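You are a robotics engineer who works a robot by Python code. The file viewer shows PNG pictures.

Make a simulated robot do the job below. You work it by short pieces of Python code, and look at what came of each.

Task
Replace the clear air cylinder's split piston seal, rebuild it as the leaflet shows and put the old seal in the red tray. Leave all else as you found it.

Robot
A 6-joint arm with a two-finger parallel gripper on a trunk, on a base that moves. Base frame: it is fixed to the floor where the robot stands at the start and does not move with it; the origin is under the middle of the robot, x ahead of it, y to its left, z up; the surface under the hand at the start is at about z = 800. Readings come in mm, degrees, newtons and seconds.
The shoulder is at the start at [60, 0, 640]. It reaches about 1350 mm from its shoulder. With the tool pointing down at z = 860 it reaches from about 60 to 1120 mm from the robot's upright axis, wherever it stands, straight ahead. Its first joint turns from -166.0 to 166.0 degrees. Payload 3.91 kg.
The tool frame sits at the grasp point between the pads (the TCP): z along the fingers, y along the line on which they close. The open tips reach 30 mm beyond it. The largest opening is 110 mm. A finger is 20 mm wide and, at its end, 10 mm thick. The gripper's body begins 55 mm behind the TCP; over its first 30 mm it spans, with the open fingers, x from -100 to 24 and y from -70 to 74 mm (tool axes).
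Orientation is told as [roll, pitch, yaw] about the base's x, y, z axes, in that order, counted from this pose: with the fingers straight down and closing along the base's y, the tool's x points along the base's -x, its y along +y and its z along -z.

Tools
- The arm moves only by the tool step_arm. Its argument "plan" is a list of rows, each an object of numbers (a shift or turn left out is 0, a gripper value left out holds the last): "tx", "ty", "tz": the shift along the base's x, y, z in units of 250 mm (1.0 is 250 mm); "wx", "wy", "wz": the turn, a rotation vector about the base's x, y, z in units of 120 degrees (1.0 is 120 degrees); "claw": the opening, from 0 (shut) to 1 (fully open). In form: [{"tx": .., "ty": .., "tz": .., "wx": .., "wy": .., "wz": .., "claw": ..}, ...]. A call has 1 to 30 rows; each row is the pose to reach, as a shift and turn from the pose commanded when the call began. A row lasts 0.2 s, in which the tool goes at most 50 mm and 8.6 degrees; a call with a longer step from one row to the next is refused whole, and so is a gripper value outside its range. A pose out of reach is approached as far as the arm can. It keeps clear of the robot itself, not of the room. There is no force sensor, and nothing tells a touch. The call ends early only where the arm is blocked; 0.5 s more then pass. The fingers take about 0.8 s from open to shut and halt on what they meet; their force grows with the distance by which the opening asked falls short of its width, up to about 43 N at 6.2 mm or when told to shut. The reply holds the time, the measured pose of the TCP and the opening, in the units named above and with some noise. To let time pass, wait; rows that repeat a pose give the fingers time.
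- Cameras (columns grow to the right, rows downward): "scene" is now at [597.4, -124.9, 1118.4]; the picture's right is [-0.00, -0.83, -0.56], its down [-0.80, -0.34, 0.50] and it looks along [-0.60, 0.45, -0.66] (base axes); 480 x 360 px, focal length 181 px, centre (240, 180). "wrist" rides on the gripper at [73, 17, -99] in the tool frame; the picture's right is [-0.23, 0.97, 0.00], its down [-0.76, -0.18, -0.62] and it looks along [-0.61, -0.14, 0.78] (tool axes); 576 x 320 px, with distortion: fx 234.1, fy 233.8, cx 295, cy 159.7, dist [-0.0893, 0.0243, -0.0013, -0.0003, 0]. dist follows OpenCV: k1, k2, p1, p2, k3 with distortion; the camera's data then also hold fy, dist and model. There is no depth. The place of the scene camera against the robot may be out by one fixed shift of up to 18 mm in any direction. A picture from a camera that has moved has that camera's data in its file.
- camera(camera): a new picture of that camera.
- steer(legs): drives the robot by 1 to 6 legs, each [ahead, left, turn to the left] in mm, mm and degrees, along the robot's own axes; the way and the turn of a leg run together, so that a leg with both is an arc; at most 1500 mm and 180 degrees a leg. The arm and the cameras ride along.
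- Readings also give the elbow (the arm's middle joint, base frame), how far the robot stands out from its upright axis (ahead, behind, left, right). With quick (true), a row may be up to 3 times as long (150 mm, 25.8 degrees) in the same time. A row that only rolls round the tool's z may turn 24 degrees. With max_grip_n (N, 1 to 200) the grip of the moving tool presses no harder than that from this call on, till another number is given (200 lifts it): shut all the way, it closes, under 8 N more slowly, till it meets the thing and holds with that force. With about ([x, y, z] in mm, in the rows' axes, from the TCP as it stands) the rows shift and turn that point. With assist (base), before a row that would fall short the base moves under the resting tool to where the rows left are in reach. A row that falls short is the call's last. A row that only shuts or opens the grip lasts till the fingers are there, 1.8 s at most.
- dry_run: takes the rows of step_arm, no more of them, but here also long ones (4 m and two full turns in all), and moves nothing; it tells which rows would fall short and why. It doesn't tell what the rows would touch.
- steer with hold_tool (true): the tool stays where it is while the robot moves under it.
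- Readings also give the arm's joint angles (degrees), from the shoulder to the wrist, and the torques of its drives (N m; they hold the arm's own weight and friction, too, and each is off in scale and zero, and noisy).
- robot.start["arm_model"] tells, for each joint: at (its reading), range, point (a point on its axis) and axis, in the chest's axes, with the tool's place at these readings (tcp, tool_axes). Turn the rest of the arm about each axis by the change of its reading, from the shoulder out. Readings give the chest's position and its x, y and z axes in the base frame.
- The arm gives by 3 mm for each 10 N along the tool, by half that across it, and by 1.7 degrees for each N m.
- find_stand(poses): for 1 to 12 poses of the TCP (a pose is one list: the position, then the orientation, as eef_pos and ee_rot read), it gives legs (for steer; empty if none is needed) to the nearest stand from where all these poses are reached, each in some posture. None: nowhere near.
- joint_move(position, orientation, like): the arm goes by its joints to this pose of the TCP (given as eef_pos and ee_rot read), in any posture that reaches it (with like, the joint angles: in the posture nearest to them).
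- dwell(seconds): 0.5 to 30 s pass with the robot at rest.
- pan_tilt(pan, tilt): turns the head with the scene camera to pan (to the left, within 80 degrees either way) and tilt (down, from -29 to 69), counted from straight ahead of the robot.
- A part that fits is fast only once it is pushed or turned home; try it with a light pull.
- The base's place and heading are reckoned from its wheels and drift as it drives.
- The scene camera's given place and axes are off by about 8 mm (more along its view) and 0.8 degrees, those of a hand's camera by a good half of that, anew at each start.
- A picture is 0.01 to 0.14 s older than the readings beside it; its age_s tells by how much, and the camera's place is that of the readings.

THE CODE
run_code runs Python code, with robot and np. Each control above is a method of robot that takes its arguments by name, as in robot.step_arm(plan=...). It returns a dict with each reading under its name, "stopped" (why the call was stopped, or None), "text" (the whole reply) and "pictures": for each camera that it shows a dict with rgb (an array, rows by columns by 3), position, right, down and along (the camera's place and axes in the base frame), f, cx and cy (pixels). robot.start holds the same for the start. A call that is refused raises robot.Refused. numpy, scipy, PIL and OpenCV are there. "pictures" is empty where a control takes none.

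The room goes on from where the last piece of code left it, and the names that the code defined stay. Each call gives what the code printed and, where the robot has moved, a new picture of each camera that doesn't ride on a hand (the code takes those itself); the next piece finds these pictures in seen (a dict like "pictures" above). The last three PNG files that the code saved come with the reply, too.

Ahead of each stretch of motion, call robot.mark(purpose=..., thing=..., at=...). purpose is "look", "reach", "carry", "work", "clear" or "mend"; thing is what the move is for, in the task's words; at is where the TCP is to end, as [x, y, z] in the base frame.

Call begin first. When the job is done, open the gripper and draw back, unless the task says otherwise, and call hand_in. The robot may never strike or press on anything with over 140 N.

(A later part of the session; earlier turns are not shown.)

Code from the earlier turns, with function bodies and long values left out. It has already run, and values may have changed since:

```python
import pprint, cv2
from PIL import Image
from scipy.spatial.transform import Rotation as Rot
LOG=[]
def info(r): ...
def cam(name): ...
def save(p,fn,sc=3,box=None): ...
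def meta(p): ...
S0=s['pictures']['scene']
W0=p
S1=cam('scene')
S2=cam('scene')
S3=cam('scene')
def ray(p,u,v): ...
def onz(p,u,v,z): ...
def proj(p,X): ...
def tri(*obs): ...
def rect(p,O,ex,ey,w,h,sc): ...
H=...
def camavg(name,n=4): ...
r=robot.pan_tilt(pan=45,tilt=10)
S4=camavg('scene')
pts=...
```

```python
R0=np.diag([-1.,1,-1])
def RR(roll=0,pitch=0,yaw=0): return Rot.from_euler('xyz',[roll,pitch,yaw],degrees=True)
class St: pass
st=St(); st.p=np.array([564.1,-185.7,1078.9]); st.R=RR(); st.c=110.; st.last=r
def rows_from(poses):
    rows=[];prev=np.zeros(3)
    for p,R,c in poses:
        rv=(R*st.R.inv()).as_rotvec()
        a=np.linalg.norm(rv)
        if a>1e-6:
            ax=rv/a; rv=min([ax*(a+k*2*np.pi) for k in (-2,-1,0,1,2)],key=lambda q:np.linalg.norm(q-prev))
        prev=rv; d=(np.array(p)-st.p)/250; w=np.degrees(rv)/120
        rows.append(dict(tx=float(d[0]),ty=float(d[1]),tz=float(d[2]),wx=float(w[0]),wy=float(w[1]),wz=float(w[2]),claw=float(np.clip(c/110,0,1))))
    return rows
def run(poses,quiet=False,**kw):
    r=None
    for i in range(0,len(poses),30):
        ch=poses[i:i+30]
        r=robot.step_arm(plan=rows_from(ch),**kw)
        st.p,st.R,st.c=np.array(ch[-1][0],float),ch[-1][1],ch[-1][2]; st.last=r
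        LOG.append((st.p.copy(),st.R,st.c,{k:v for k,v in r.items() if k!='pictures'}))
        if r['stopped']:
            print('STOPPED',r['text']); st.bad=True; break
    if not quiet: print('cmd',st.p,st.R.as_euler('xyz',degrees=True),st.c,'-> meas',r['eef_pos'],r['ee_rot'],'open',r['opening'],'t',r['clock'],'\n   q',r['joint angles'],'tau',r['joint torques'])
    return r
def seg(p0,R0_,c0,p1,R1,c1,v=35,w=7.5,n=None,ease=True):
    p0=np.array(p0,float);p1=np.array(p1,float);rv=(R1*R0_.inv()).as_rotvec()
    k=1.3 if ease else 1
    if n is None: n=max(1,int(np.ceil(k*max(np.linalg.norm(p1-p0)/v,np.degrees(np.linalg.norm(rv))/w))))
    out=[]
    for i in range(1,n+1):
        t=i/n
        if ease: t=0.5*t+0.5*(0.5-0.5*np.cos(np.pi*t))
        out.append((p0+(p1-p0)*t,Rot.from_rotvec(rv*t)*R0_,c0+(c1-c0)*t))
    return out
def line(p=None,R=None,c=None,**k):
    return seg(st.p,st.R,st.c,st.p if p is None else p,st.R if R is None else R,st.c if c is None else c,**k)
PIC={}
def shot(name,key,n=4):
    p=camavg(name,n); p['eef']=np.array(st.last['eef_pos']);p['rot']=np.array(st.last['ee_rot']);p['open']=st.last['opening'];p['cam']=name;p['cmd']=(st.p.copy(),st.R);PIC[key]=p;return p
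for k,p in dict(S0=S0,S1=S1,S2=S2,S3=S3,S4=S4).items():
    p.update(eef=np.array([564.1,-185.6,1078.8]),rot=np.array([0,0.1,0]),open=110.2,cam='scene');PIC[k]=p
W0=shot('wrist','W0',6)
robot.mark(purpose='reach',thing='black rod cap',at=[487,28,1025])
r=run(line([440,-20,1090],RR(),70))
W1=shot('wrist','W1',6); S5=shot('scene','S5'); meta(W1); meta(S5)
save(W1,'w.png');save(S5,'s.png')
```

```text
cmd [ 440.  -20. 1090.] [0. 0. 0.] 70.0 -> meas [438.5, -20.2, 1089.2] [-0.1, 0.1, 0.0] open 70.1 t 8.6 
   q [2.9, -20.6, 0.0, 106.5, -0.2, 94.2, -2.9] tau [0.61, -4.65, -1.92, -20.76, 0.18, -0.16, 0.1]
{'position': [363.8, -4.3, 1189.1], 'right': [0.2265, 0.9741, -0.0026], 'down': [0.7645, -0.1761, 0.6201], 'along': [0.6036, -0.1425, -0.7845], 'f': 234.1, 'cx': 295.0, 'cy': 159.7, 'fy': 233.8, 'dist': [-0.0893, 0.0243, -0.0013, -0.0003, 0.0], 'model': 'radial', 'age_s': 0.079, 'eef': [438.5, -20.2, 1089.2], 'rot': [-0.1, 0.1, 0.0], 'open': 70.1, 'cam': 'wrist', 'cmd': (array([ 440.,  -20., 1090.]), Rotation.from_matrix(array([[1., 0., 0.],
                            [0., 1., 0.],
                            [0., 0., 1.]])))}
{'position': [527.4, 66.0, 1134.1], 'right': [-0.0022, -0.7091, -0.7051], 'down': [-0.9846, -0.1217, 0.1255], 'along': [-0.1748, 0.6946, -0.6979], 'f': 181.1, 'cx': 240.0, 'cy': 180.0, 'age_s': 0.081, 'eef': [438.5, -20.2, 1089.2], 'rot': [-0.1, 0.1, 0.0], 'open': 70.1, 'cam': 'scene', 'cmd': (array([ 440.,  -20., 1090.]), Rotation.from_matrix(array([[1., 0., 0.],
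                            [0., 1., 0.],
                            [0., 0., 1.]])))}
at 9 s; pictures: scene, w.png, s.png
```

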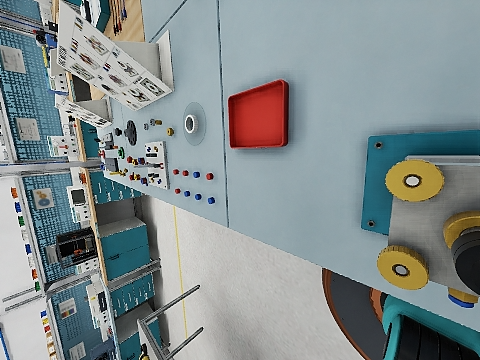

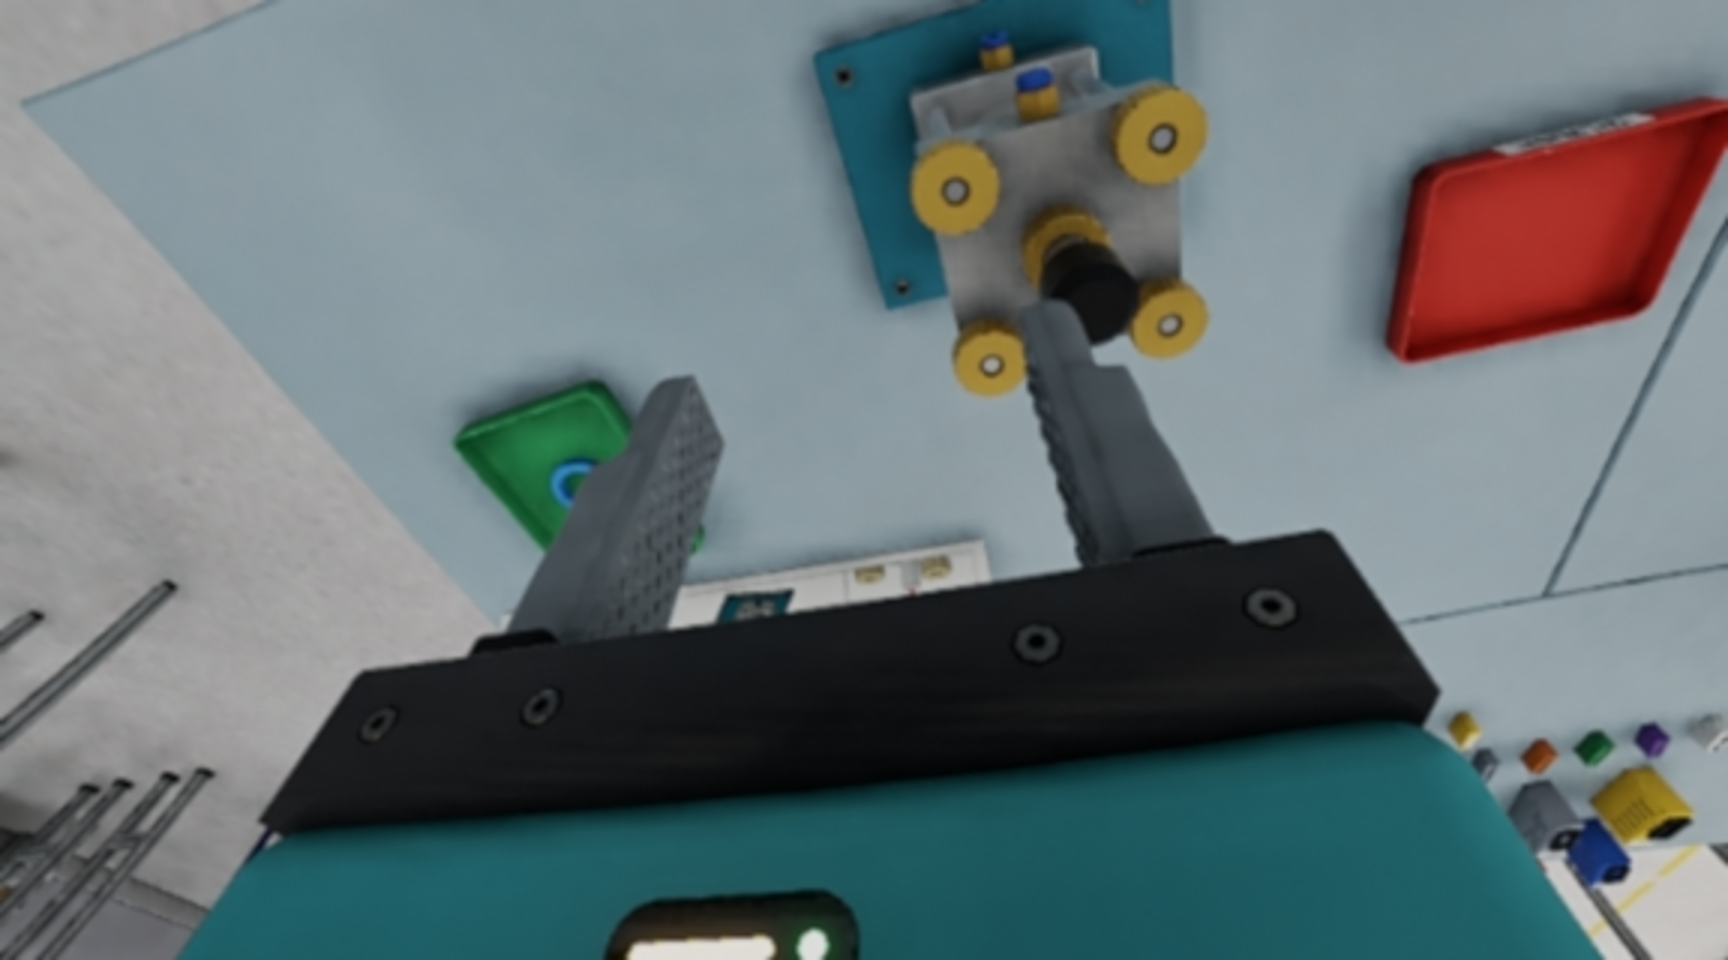

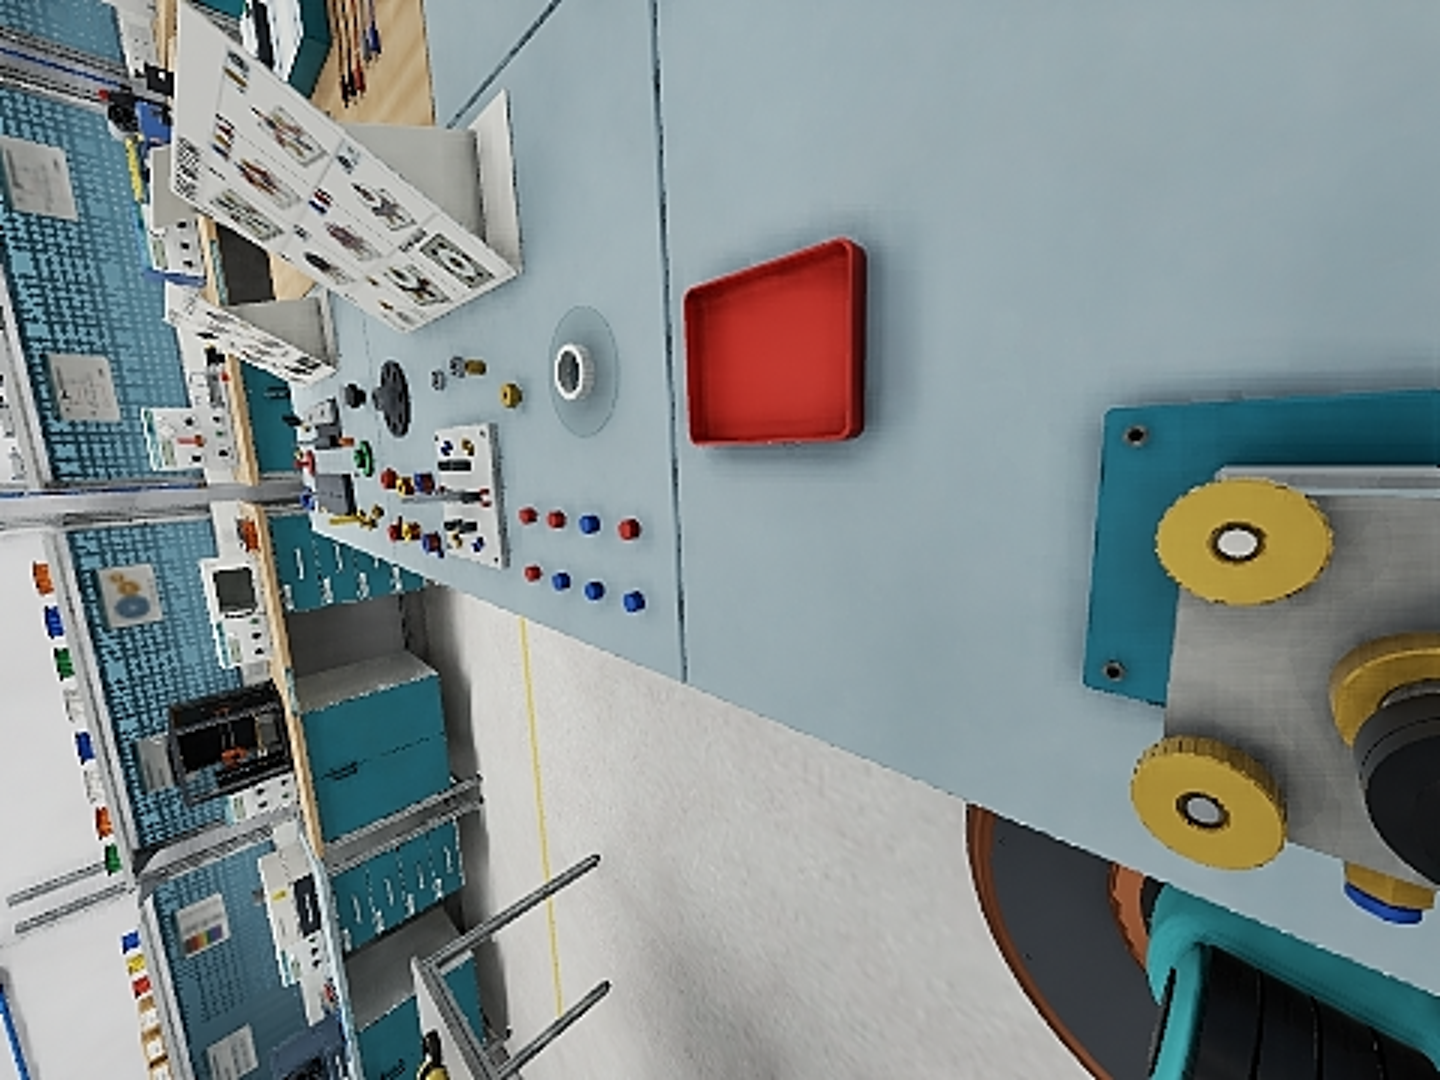

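```python
def head(pan,tilt):
    r=robot.pan_tilt(pan=pan,tilt=tilt); st.last=r; st.head=r['head pan, tilt']; return r
head(0,22); S6=shot('scene','S6'); meta(S6); save(S6,'s6.png')
head(-35,10); S7=shot('scene','S7'); meta(S7); save(S7,'s7.png')
```

```text
{'position': [501.9, -19.8, 1100.8], 'right': [0.0, -1.0, 0.0038], 'down': [-0.9254, 0.0014, 0.379], 'along': [-0.379, -0.0035, -0.9254], 'f': 181.1, 'cx': 240.0, 'cy': 180.0, 'age_s': 0.107, 'eef': [438.7, -20.2, 1089.1], 'rot': [-0.1, 0.1, 0.0], 'open': 70.1, 'cam': 'scene', 'cmd': (array([ 440.,  -20., 1090.]), Rotation.from_matrix(array([[1., 0., 0.],
                            [0., 1., 0.],
                            [0., 0., 1.]])))}
{'position': [527.4, -89.1, 1121.0], 'right': [0.002, -0.817, 0.5767], 'down': [-0.9843, 0.1001, 0.1451], 'along': [-0.1763, -0.5679, -0.804], 'f': 181.1, 'cx': 240.0, 'cy': 180.0, 'age_s': 0.09, 'eef': [438.7, -20.2, 1089.1], 'rot': [-0.1, 0.1, 0.0], 'open': 70.1, 'cam': 'scene', 'cmd': (array([ 440.,  -20., 1090.]), Rotation.from_matrix(array([[1., 0., 0.],
                            [0., 1., 0.],
                            [0., 0., 1.]])))}
at 11 s; pictures: scene, s6.png, s7.png
```

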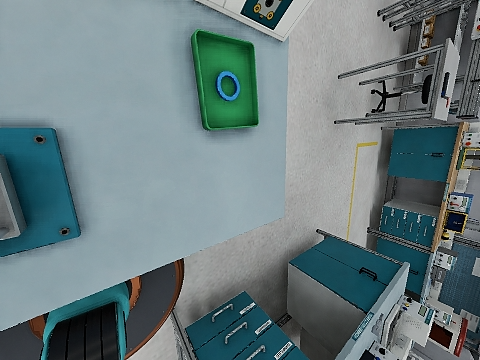

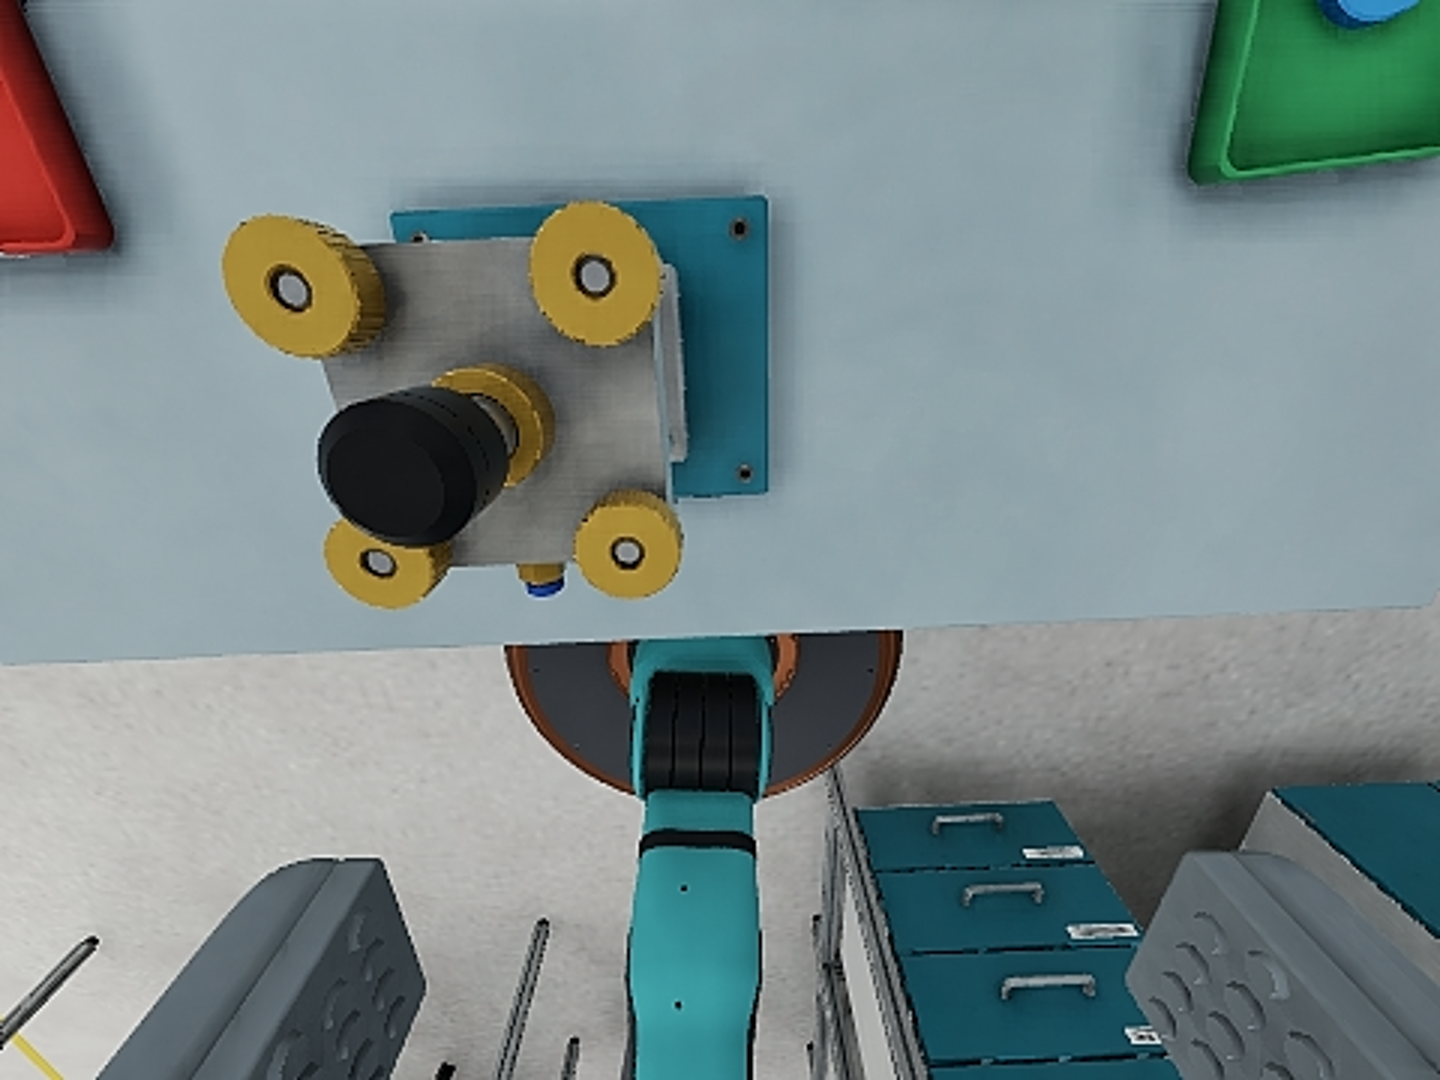

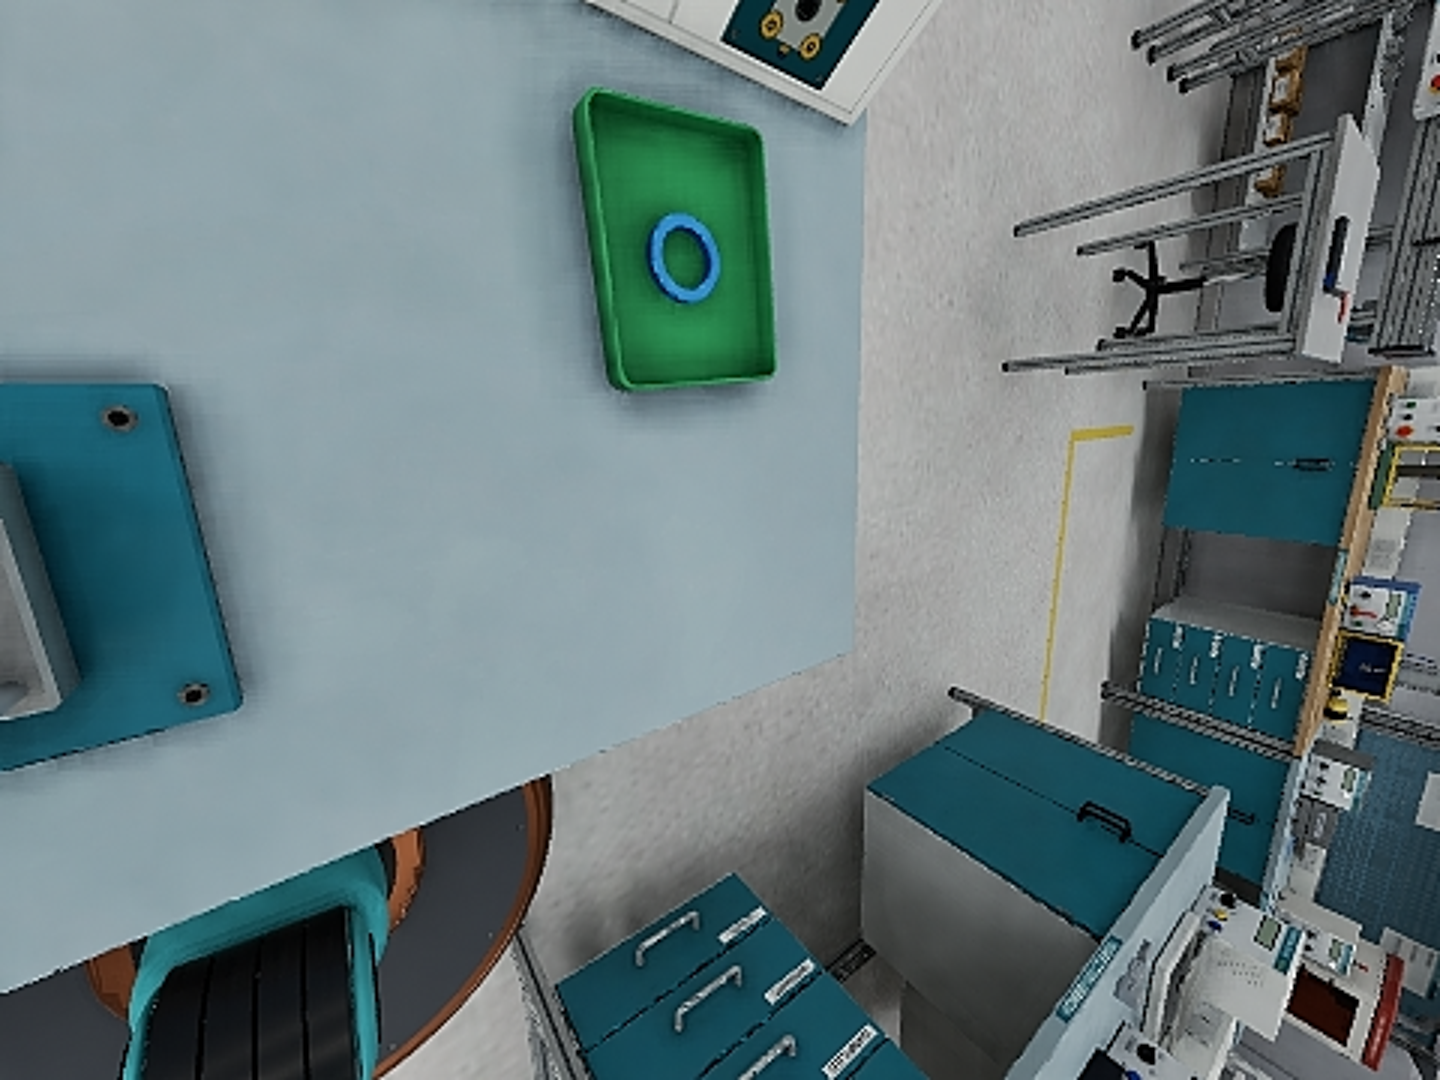

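```python
from scipy.optimize import least_squares
from scipy import ndimage as ndi
def blobc(p,u,v,kind,rad):
    # centroid of the not-yellow / not-teal spot round (u,v)
    sc=8; x0,y0=int(u)-rad-2,int(v)-rad-2
    im=cv2.getRectSubPix(p['rgb'],(2*rad+5,2*rad+5),(x0+rad+2,y0+rad+2)).astype(np.float32)
    im=cv2.resize(im,None,fx=sc,fy=sc,interpolation=cv2.INTER_CUBIC)
    f=(im[...,0]+im[...,1])/2-im[...,2] if kind=='nut' else (im[...,1]+im[...,2])/2-im[...,0]
    yy,xx=np.mgrid[:f.shape[0],:f.shape[1]]; X=x0+(xx+.5)/sc;Y=y0+(yy+.5)/sc
    d=np.hypot(X-u,Y-v); bg=np.median(f[(d>rad-1)&(d<rad)])
    m=(f<bg*0.55)&(d<rad); l,n=ndi.label(m); 
    k=np.argmax(np.bincount(l[(d<rad*.6)&m])); m=ndi.binary_fill_holes(l==k)
    return X[m].mean(),Y[m].mean()
OBS=[]
def addobs(key,d,sc=3,refine=True):
    for n,(u,v) in d.items():
        u,v=u/sc,v/sc;w=0.7
        if refine and n[:3]=='nut': u2,v2=blobc(PIC[key],u,v,'nut',13 if key in('S5','S6') else 8); w=0.3
        elif refine and n[:4]=='hole': u2,v2=blobc(PIC[key],u,v,'hole',6 if key=='S7' else 5); w=0.3
        else: u2,v2=u,v
        if np.hypot(u2-u,v2-v)>1: print('moved',key,n,u2-u,v2-v)
        OBS.append((key,n,u2,v2,w))
addobs('S0',dict(nutFL=(544,374),nutFR=(661,405),nutNR=(675,541),holeFL=(678,252),holeFR=(904,272),holeNR=(872,470)))
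addobs('S4',dict(nutFL=(695,761),nutFR=(815,826),nutNR=(815,974),holeFL=(812,619),holeFR=(1045,673),holeNR=(1032,868),leafL=(1062,231)))
addobs('S5',dict(nutFL=(1237,542),nutNL=(1201,810),holeFL=(1135,435),holeNL=(1113,670)))
addobs('S6',dict(nutFL=(291,289),nutFR=(595,276),nutNL=(378,562),nutNR=(627,551),holeFR=(739,228),holeNR=(744,473)))
addobs('S7',dict(holeFR=(118,418),holeNR=(193,694),ring=(684,256),tcorner=(853,653),leafR=(848,125)))
addobs('W1',dict(nutNR=(955,190),nutNL=(1162,138),nutFR=(991,365),nutFL=(1170,324),holeNR=(843,75),holeFR=(902,287),tcorner=(22,103),leafL=(983,540)))
addobs('W0',dict(ring=(739,281)))
addobs('S1',dict(ring=(936,922),leafL=(388,667),leafR=(1179,660)))
addobs('S2',dict(leafL=(378,795),leafR=(1198,787),l3=(870,130),l4=(1285,130)))
addobs('S3',dict(leafR=(803,794),l3=(556,130),l4=(885,290)))
# finger tip corners: (picture, sign x base, sign y, u, v)
FOB=[('S6',1,1,383,858),('S6',-1,1,426,990),('S6',1,-1,1186,853),('S6',-1,-1,1126,980),
     ('W1',-1,-1,692,377),('W1',1,-1,724,441),('W1',-1,1,1022,308),('W0',-1,-1,609,394),('W0',1,-1,646,459),('W0',-1,1,1118,291)]
CAL=np.zeros(16)
def fix(p,cal=None):
    cal=CAL if cal is None else cal
    q=dict(p); M=np.stack([p['right'],p['down'],p['along']],1); U,_,Vt=np.linalg.svd(M);M=U@Vt
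    c=cal[0:6] if p['cam']=='wrist' else cal[6:12]
    q['position']=p['position']+M@c[:3]+(cal[12:15] if p['cam']=='scene' else 0)
    M=M@Rot.from_rotvec(np.radians(c[3:])).as_matrix(); q['right'],q['down'],q['along']=M.T
    return q
def tool(p,X): return p['eef']+RR(*p['rot']).apply(X)   # X in base-aligned tool axes
def ba(verbose=True):
    global CAL,P3
    names=sorted({o[1] for o in OBS}); X0=[]
    for n in names:
        ob=[(fix(PIC[o[0]]),o[2],o[3]) for o in OBS if o[1]==n]
        X0.append(tri(*ob)[0] if len(ob)>1 else onz(*ob[0],810))
    def res(x,det=False):
        cal=x[:16];P=dict(zip(names,x[16:].reshape(-1,3)));F={k:fix(PIC[k],cal) for k in {o[0] for o in OBS}|{o[0] for o in FOB}}
        r=[]
        for k,n,u,v,w in OBS:
            e=proj(F[k],P[n])[0]-(u,v); r+=list(e/w)
            if det and np.hypot(*e)>0.8: print('  res',k,n,e)
        for k,sx,sy,u,v in FOB:
            e=proj(F[k],tool(PIC[k],[sx*(9+cal[15]),sy*PIC[k]['open']/2,-30]))[0]-(u/3,v/3); r+=list(e/1.0)
            if det: print('  fing',k,sx,sy,e)
        r+=list(cal/np.array([3,3,3,.4,.4,.4,5,5,7,.6,.6,.6,8,8,8,2]))
        for g in ('nut','hole'):
            zs=np.array([P[n][2] for n in names if n.startswith(g)]); r+=list((zs-zs.mean())/0.3)
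        return np.array(r)
    so=least_squares(res,np.r_[CAL,np.ravel(X0)],loss='soft_l1'); CAL=so.x[:16];P3=dict(zip(names,so.x[16:].reshape(-1,3)))
    sd=np.sqrt(np.diag(np.linalg.pinv(so.jac.T@so.jac)))
    if verbose:
        res(so.x,True);print('cost',so.cost,len(so.fun));print('cal',CAL);print('sd ',sd[:16])
        for n,s_ in zip(names,sd[16:].reshape(-1,3)): print(n,P3[n],s_)
ba()
```

```text
res S3 l4 [ 0.12 -1.17]
  fing S6 1 1 [-0.56  0.96]
  fing S6 -1 1 [ 0.42 -0.31]
  fing S6 1 -1 [ 0.58 -0.14]
  fing S6 -1 -1 [-0.63 -0.09]
  fing W1 -1 -1 [1.58 0.45]
  fing W1 1 -1 [0.94 1.6 ]
  fing W1 -1 1 [-1.61  1.84]
  fing W0 -1 -1 [ 0.3  -1.64]
  fing W0 1 -1 [-0.33 -1.41]
  fing W0 -1 1 [-0.59 -1.36]
cost 19.327382582632204 138
cal [ 7.4  -0.03 -4.22 -0.07 -0.18 -0.49  0.9   0.93  7.44 -1.24  0.65  0.1  -6.23  7.02 -3.    0.35]
sd  [0.64 0.69 0.61 0.16 0.15 0.16 0.51 1.2  0.3  0.07 0.13 0.04 1.22 0.55 0.33 0.22]
holeFL [516.7  117.3  810.43] [0.52 0.63 0.77]
holeFR [522.84 -26.57 810.44] [0.43 0.57 0.76]
holeNL [402.71 112.5  810.44] [0.65 0.65 0.81]
holeNR [409.02 -31.45 810.47] [0.53 0.6  0.77]
l3 [ 871.27 -217.89 1036.21] [2.81 0.57 1.99]
l4 [ 869.92 -317.35 1037.03] [3.25 2.75 2.19]
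leafL [737.02  -9.54 802.1 ] [0.83 1.03 2.21]
leafR [ 738.5  -428.33  802.83] [0.95 2.43 3.15]
nutFL [494.49  77.43 960.25] [0.33 0.31 0.46]
nutFR [497.41  11.56 960.21] [0.33 0.27 0.47]
nutNL [428.52  74.74 960.3 ] [0.36 0.33 0.47]
nutNR [431.28   8.78 960.27] [0.36 0.3  0.47]
ring [ 622.76 -279.33  809.91] [0.76 1.13 2.05]
tcorner [ 316.18 -465.33  799.79] [1.94 5.95 5.28]
at 11 s; pictures: none, as the robot has not moved
```

```python
for i in range(4):
    r=robot.camera(camera='wrist');p=r['pictures']['wrist'];print(p['position'],np.round(p['along'],4).tolist(),p['age_s'])
print(r['text'],r['taken'])
for i in range(3):
    p=cam('scene');print(p['position'],np.round(p['along'],4).tolist())
for k,p in PIC.items():
    if p['cam']=='wrist': print(k,RR(*p['rot']).inv().apply(p['position']-p['eef']),np.round(RR(*p['rot']).inv().apply(p['along']),4).tolist())
F={k:fix(PIC[k]) for k in PIC}
C=np.mean([P3[n] for n in P3 if n[:3]=='nut'],0);print(C)
def overlay(key,curves,fn,sc=8,box=None,p=None):
    p=fix(PIC[key]) if p is None else p
    h,w=p['rgb'].shape[:2]; box=box or (0,0,w,h)
    im=np.array(Image.fromarray(p['rgb']).crop(box).resize(((box[2]-box[0])*sc,(box[3]-box[1])*sc),Image.BICUBIC))
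    for i,c in enumerate(curves):
        uv=(proj(p,c)-box[:2])*sc
        col=[(255,0,0),(0,255,0),(255,0,255),(0,255,255),(255,255,0),(255,128,0)][i%6]
        for a in uv:
            if np.all(np.abs(a)<1e4): cv2.circle(im,(int(a[0]),int(a[1])),1,col,-1)
    Image.fromarray(im).save(fn)
def circ(c,r,z=None,n=60):
    t=np.linspace(0,2*np.pi,n,endpoint=False); return np.stack([c[0]+r*np.cos(t),c[1]+r*np.sin(t),np.full(n,c[2] if z is None else z)],1)
YAW=np.degrees(np.arctan2(*(P3['nutFL']+P3['nutFR']-P3['nutNL']-P3['nutNR'])[[1,0]]));print('yaw',YAW)
def sq(c,hx,hy,z,n=25):
    t=np.linspace(-1,1,n);o=np.ones(n)
    P=np.r_[np.c_[t*hx,o*hy],np.c_[t*hx,-o*hy],np.c_[o*hx,t*hy],np.c_[-o*hx,t*hy]]
    return RR(yaw=YAW).apply(np.c_[P,np.zeros(len(P))])+[c[0],c[1],z]
def onaxis(p,u,v,c):
    o,d=ray(p,u,v); t=np.dot(np.array(c[:2])-o[:2],d[:2])/np.dot(d[:2],d[:2]); return o+t*d
def a0(u,v): return (F['S0'],160+u/8,60+v/8)
def a4(u,v): return (F['S4'],210+u/8,190+v/8)
print('head top corner',tri(a0(605,512),a4(615,600)),'head bottom corner',tri(a0(672,472),a4(677,535)))
print('block top corner',tri(a0(925,337),a4(900,337)),'block bottom',tri(a0(972,310),a4(942,300)))
print('cap top',tri(a0(168,850),a4(141,920),(F['S6'],385/3,483/3)))
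cv=[circ(C,12,1006),circ(C,12,988),circ(C,13,960),circ(P3['nutFR'],14),circ(P3['nutFR'],14,948),sq(C,40,40,948),sq(C,40,40,928),sq(C,40,40,832),circ(C,24,832),circ(C,21,850),circ(C,21,870)]
overlay('S4',cv,'b.png',8,(210,190,370,345));overlay('S6',cv,'a.png',8,(60,55,270,210))
```

```text
[ 364.    -4.3 1189. ] [0.6034, -0.1424, -0.7846] 0.089
[ 364.    -4.3 1189. ] [0.6034, -0.1424, -0.7846] 0.089
[ 364.    -4.3 1189. ] [0.6034, -0.1424, -0.7846] 0.089
[ 364.    -4.3 1189. ] [0.6034, -0.1424, -0.7846] 0.089
taken 
[ 527.4  -89.1 1121. ] [-0.1763, -0.5679, -0.804]
[ 527.4  -89.1 1121. ] [-0.1763, -0.5679, -0.804]
[ 527.4  -89.1 1121. ] [-0.1763, -0.5679, -0.804]
W0 [-73.27  15.8   99.07] [0.6074, -0.1415, -0.7817]
W1 [-74.87  15.73  99.8 ] [0.605, -0.1411, -0.7837]
[462.93  43.13 960.26]
yaw 2.372966137542297
head top corner (array([507.06,   2.14, 942.98]), [0.1, 0.1]) head bottom corner (array([506.59,   3.67, 922.19]), [0.2, 0.2])
block top corner (array([506.59,   3.3 , 831.58]), [0.1, 0.1]) block bottom (array([507.3 ,   2.73, 810.34]), [0.2, 0.2])
cap top (array([462.93,  44.15, 998.32]), [0.3, 0.1, 0.2])
at 11 s; pictures: b.png, a.png
```

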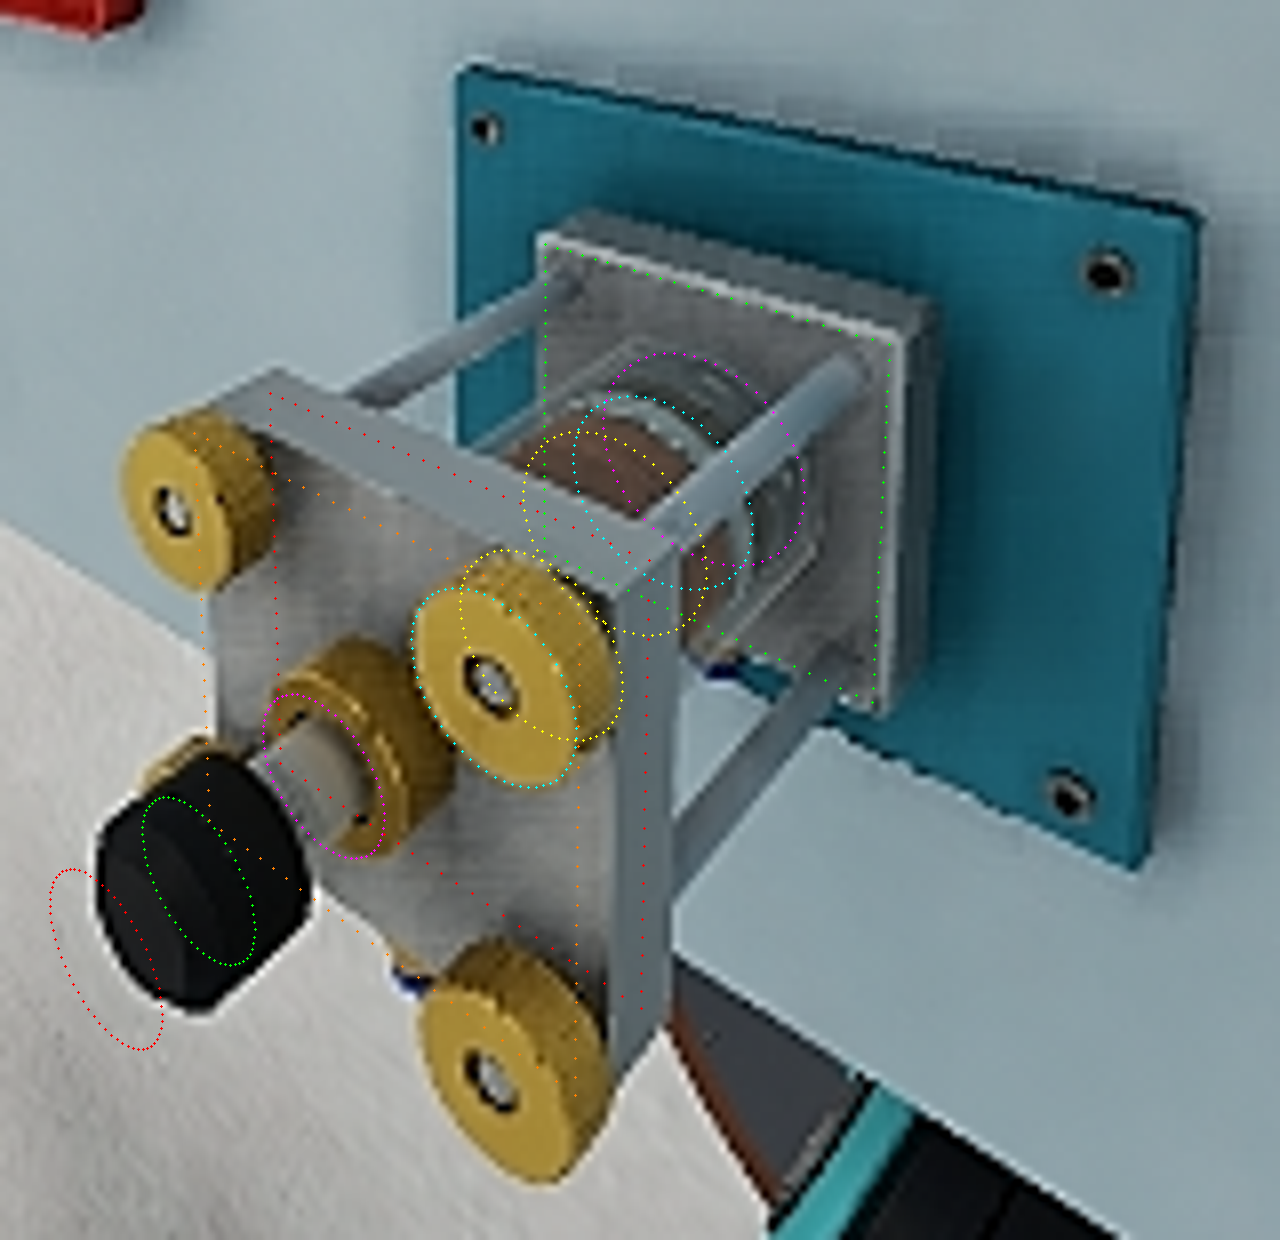

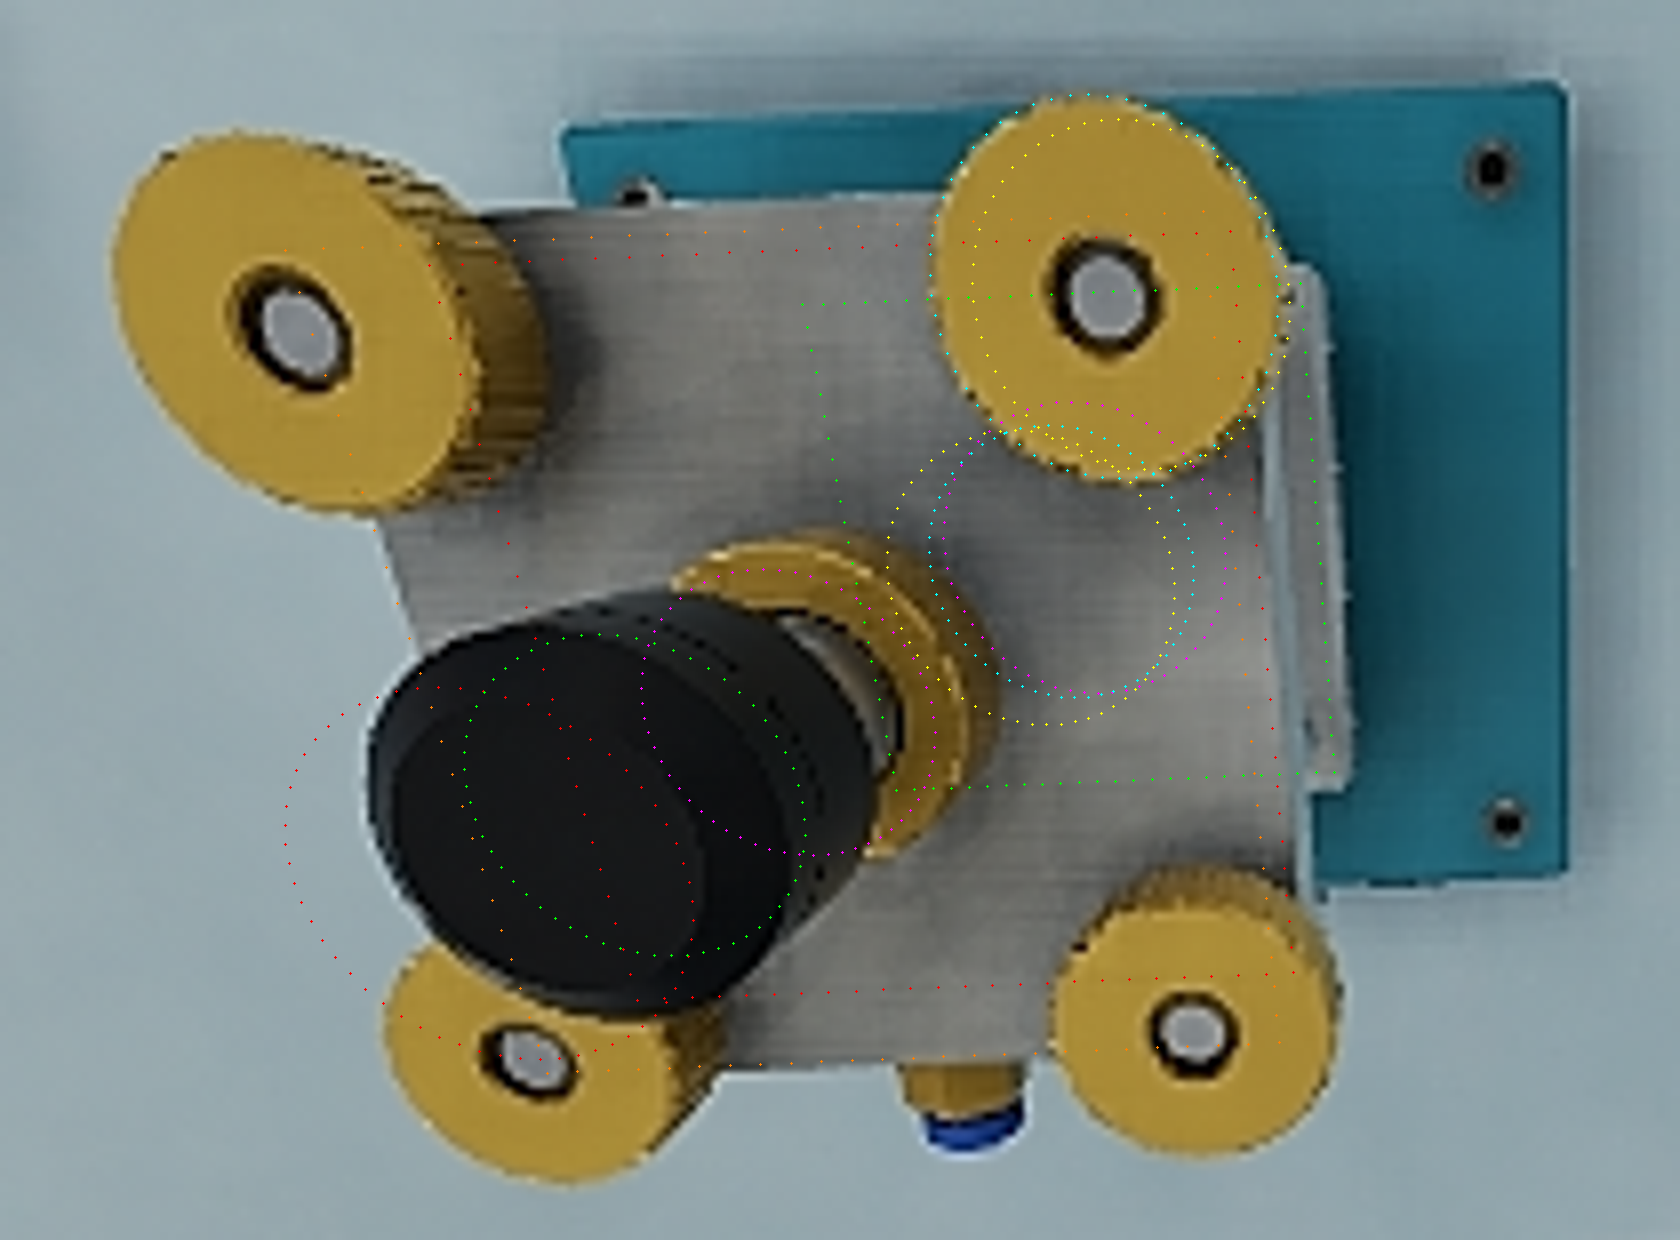

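```python
print(LOG[-1][3]['text'])
print(st.last['text'])
r=head(0,-29); print(r['stands out'],r['eef_pos'],r['robot x, y, heading'])
r=head(0,22); print(r['stands out'],r['eef_pos'])
# gripper plate corners from the wrist picture
for uv in [(360,675),(1330,530),(262,822),(1440,692)]:
    p=F['W1'];o,d=ray(p,uv[0]/3,uv[1]/3);o=o-p['eef']
    print(uv,'at z55',o+d*(55-o[2])/d[2],'at x-24',o+d*(-24-o[0])/d[0])
```

```text
clock: 8.6
eef_pos: [438.5, -20.2, 1089.2]
ee_rot: [-0.1, 0.1, 0.0]
opening: 70.1
joint angles: [2.9, -20.6, 0.0, 106.5, -0.2, 94.2, -2.9]
joint torques: [0.61, -4.65, -1.92, -20.76, 0.18, -0.16, 0.1]
elbow: [-103.0, 8.6, 1210.7]
joints allow a turn about the tool's z of: [170.0, -170.0]
robot x, y, heading: [-1.0, 1.1, 0.1]
stands out: [559.0, 305.0, 305.0, 305.0]
chest position: [62.0, 0.6, 639.1]
chest axes: [[1.0, 0.0, -0.0012], [0.0, 1.0, 0.0], [0.0012, 0.0, 1.0]]
head pan, tilt: [45.0, 9.9]
clock: 11.5
eef_pos: [438.7, -20.2, 1089.1]
ee_rot: [-0.1, 0.1, 0.0]
opening: 70.1
joint angles: [2.9, -20.5, 0.0, 106.5, -0.2, 94.2, -2.9]
joint torques: [0.38, -4.3, -2.35, -20.11, 0.08, -0.23, 0.13]
elbow: [-104.0, 7.0, 1208.0]
robot x, y, heading: [-1.0, 1.1, 0.1]
stands out: [560.0, 305.0, 305.0, 305.0]
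chest position: [62.0, 0.6, 639.1]
chest axes: [[1.0, 0.0, -0.0013], [0.0, 1.0, 0.0], [0.0013, 0.0, 1.0]]
head pan, tilt: [-35.1, 10.0]
[601.0, 305.0, 305.0, 305.0] [438.7, -20.2, 1089.1] [-1.0, 1.1, 0.1]
[554.0, 305.0, 305.0, 305.0] [438.7, -20.2, 1089.1]
(360, 675) at z55 [-22.3  -54.65  55.  ] at x-24 [-24.   -52.14  56.54]
(1330, 530) at z55 [-23.28  54.94  55.  ] at x-24 [-24.    54.51  55.66]
(262, 822) at z55 [  10.57 -102.49   55.  ] at x-24 [-24.   -51.86  74.33]
(1440, 692) at z55 [ 8.85 74.03 55.  ] at x-24 [-24.    54.45  73.74]
at 15 s; pictures: scene
```

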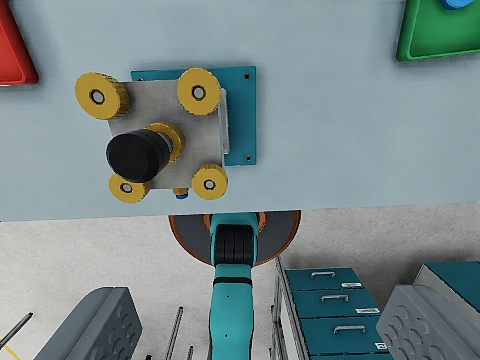

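```python
for k,h,a in [('S0',(34.4,37.0),0),('S1',(0,-19.9),0),('S2',(0,-28.7),0),('S3',(-25.1,-28.7),0),('S4',(45,9.9),0),('W0',None,0),('W1',None,1),('S5',(45,9.9),1),('S6',(0,22.0),1),('S7',(-35.1,10.0),1)]:
    PIC[k]['head']=h;PIC[k]['aid']=a
    if a==1: PIC[k]['eef']=np.array([438.7,-20.2,1089.1])
st.aid=1
def shot(name,key,n=4):
    p=camavg(name,n); L=st.last
    p.update(eef=np.array(L['eef_pos']),rot=np.array(L['ee_rot']),open=L['opening'],cam=name,cmd=(st.p.copy(),st.R),head=tuple(L['head pan, tilt']),aid=len(LOG),key=key);PIC[key]=p;return p
for k in PIC: PIC[k]['key']=k
MW=np.stack([W0['right'],W0['down'],W0['along']],1);U,_,Vt=np.linalg.svd(MW);MW=U@Vt
MS=np.array([[0,-1,0],[-1,0,0],[0,0,-1.]]).T
rv=lambda a:Rot.from_rotvec(np.radians(a))
CAL=np.zeros(19);DP={};DH={}
def toolpose(p,dp=None):
    dp=DP.get(p['aid'],np.zeros(6)) if dp is None else dp
    return p['eef']+dp[:3],rv(dp[3:])*RR(*p['rot'])
def fix(p,cal=None,dp=None,dh=None):
    cal=CAL if cal is None else cal; dh=DH.get(p['key'],np.zeros(2)) if dh is None else dh
    t,R=toolpose(p,dp); q=dict(p)
    if p['cam']=='wrist': pos=np.array([-73.2,16,99])+cal[:3]; M=MW@rv(cal[3:6]).as_matrix()
    else:
        H=rv(cal[9:12])*rv([p['head'][0]+dh[0],0,0])*rv([0,p['head'][1]+dh[1],0])
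        pos=np.array([85.4,-0.7,130])+cal[6:9]+H.apply(np.array([24,0,-118.6])+cal[12:15]); M=H.as_matrix()@MS@rv(cal[15:18]).as_matrix()
    q['position']=t+R.apply(pos); q['right'],q['down'],q['along']=(R.as_matrix()@M).T; q['T']=(t,R)
    return q
def ba(verbose=True,show=True):
    global CAL,P3
    names=sorted({o[1] for o in OBS}); X0=[]
    keys=sorted({o[0] for o in OBS}|{o[0] for o in FOB}); aids=sorted({PIC[k]['aid'] for k in keys}); hk=[k for k in keys if PIC[k]['cam']=='scene']
    for n in names:
        ob=[(fix(PIC[o[0]]),o[2],o[3]) for o in OBS if o[1]==n]
        X0.append(P3[n] if n in P3 else tri(*ob)[0] if len(ob)>1 else onz(*ob[0],810))
    n1=19;n2=n1+6*len(aids);n3=n2+2*len(hk)
    byk={k:[o for o in OBS if o[0]==k] for k in keys}
    def res(x,det=False):
        cal=x[:n1];dp=dict(zip(aids,x[n1:n2].reshape(-1,6)));dh=dict(zip(hk,x[n2:n3].reshape(-1,2)));P=dict(zip(names,x[n3:].reshape(-1,3)))
        F={k:fix(PIC[k],cal,dp[PIC[k]['aid']],dh.get(k,np.zeros(2))) for k in keys}
        r=[]
        for k in keys:
            ob=byk[k]
            if not ob: continue
            e=proj(F[k],[P[o[1]] for o in ob])-[o[2:4] for o in ob]; r+=list((e/np.array([[o[4]] for o in ob])).ravel())
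            if det:
                for o,ee in zip(ob,e):
                    if np.hypot(*ee)>0.8: print('  res',k,o[1],ee)
        for k,sx,sy,u,v in FOB:
            t,R=F[k]['T']; e=proj(F[k],t+R.apply([sx*(9+cal[18]),sy*PIC[k]['open']/2,-30]))[0]-(u/3,v/3); r+=list(e/0.8)
            if det and np.hypot(*e)>1: print('  fing',k,sx,sy,e)
        r+=list(cal/np.array([4,4,4,.5,.5,.5,8,8,8,.5,.5,.5,6,6,8,.8,.8,.8,2]))
        r+=list((x[n1:n2].reshape(-1,6)/[.7,.7,.7,.12,.12,.12]).ravel())+list(x[n2:n3]/0.06)
        for g in ('nut','hole','tie'):
            zs=np.array([P[n][2] for n in names if n.startswith(g)])
            if len(zs): r+=list((zs-zs.mean())/0.2)
        return np.array(r)
    x0=np.r_[CAL,np.ravel([DP.get(a,np.zeros(6)) for a in aids]),np.ravel([DH.get(k,np.zeros(2)) for k in hk]),np.ravel(X0)]
    so=least_squares(res,x0,loss='soft_l1',max_nfev=30); x=so.x; CAL=x[:n1];DP.update(zip(aids,x[n1:n2].reshape(-1,6)));DH.update(zip(hk,x[n2:n3].reshape(-1,2)));P3=dict(zip(names,x[n3:].reshape(-1,3)))
    sd=np.sqrt(np.diag(np.linalg.pinv(so.jac.T@so.jac)))
    if verbose:
        res(x,True);print('cost',so.cost,len(so.fun));print('cal',CAL);print('sd ',sd[:n1])
        for a in aids: print('pose',a,DP[a])
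        for n,s_ in zip(names,sd[n3:].reshape(-1,3)):
            if show or n[:3] in('nut','tie'): print(n,P3[n],s_)
ba()
F={k:fix(PIC[k]) for k in PIC}
def intool(key,u,v,axis,val):
    q=fix(PIC[key]);t,R=q['T'];o,d=ray(q,u,v);o=R.inv().apply(o-t);d=R.inv().apply(d);return o+d*(val-o[axis])/d[axis]
for uv in [(1022,308),(1065,303),(1080,325),(1093,365),(1125,367),(1150,420),(1215,535),(1100,560),(692,377),(660,383),(628,450),(588,470),(510,628)]: print(uv,intool('W1',uv[0]/3,uv[1]/3,0,-10))
save(W1,'a.png',8,(320,85,430,195))
```

```text
fing S6 1 1 [-0.65  1.  ]
  fing S6 1 -1 [0.6 0.9]
  fing S6 -1 -1 [-0.68  1.53]
  fing W1 -1 1 [-1.69  0.43]
cost 17.391792882114828 169
cal [-1.74  7.38  3.   -0.16 -0.06 -0.39 -7.14  8.85 -2.81  0.12 -0.25  0.12 -0.89 -2.01 -6.5  -1.38  0.67  0.17  0.43]
sd  [0.7  0.72 0.71 0.24 0.22 0.21 1.59 0.97 0.87 0.27 0.28 0.21 1.43 0.87 0.79 0.18 0.24 0.07 0.22]
pose 0 [ 0.03 -0.1  -0.27  0.05 -0.01 -0.03]
pose 1 [-0.13 -0.12 -0.04 -0.01  0.07 -0.05]
holeFL [517.01 116.71 812.72] [1.38 1.59 1.74]
holeFR [523.4  -26.08 812.69] [1.14 1.06 1.74]
holeNL [404.24 111.63 812.7 ] [1.63 1.6  1.75]
holeNR [410.5  -31.01 812.7 ] [1.33 1.11 1.74]
l3 [ 871.17 -216.63 1037.04] [3.8  1.88 2.72]
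l4 [ 870.57 -317.35 1037.  ] [4.17 3.84 2.89]
leafL [736.56  -8.36 804.09] [1.89 1.7  3.09]
leafR [ 738.39 -426.69  802.8 ] [2.31 3.8  4.25]
nutFL [494.81  76.8  961.58] [0.94 1.02 0.9 ]
nutFR [497.75  11.45 961.48] [0.81 0.79 0.89]
nutNL [429.48  74.05 961.54] [1.   1.02 0.9 ]
nutNR [432.22   8.62 961.51] [0.88 0.81 0.88]
ring [ 622.35 -278.14  810.07] [1.54 1.68 2.88]
tcorner [ 318.13 -463.13  799.93] [2.67 7.72 6.51]
(1022, 308) [-10.    35.99 -28.98]
(1065, 303) [-10.    44.35 -27.54]
(1080, 325) [-10.    45.16 -17.5 ]
(1093, 365) [-10.    44.23  -2.76]
(1125, 367) [-10.    49.02  -0.33]
(1150, 420) [-10.    48.65  15.41]
(1215, 535) [-10.    49.39  40.66]
(1100, 560) [-10.    35.16  41.73]
(692, 377) [-10.   -34.64 -28.  ]
(660, 383) [-10.   -42.23 -28.35]
(628, 450) [-10.   -41.94  -3.71]
(588, 470) [-10.   -48.86   0.54]
(510, 628) [-10.   -47.77  38.36]
at 15 s; pictures: a.png
```

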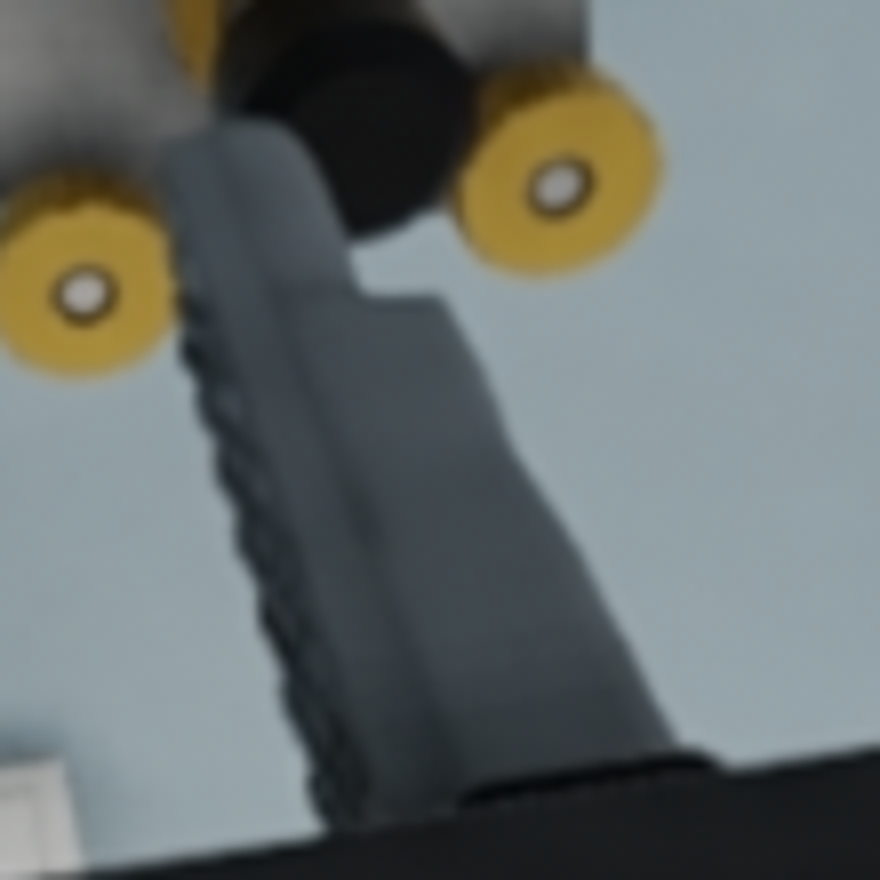

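```python
C=np.mean([P3[n] for n in P3 if n[:3]=='nut'],0);print(C)
robot.mark(purpose='reach',thing='black rod cap',at=[463.5,42.7,1011])
r=run(seg(st.p,st.R,st.c,[463.5,42.7,1040],RR(yaw=YAW),44,v=25))
shot('wrist','W2');shot('scene','S8')
def model(C):
    return [circ(C,14,999),circ(C,14,978)]+[circ(P3[n],14,n=30) for n in P3 if n[:3]=='nut']+[circ(P3[n],3.5,n=12) for n in P3 if n[:4]=='hole']
overlay('W2',model(C),'a.png',4,(150,0,450,220));overlay('S8',model(C),'b.png',3)
```

```text
[463.57  42.73 961.53]
cmd [ 463.5   42.7 1040. ] [0.   0.   2.37] 44.0 -> meas [463.5, 43.0, 1041.1] [-0.1, 0.1, 2.1] open 44.1 t 16.0 
   q [-6.1, -18.5, 0.0, 110.1, 0.0, 88.3, 4.0] tau [0.97, -6.44, -1.54, -20.6, 0.27, -0.44, 0.13]
at 16 s; pictures: scene, a.png, b.png
```

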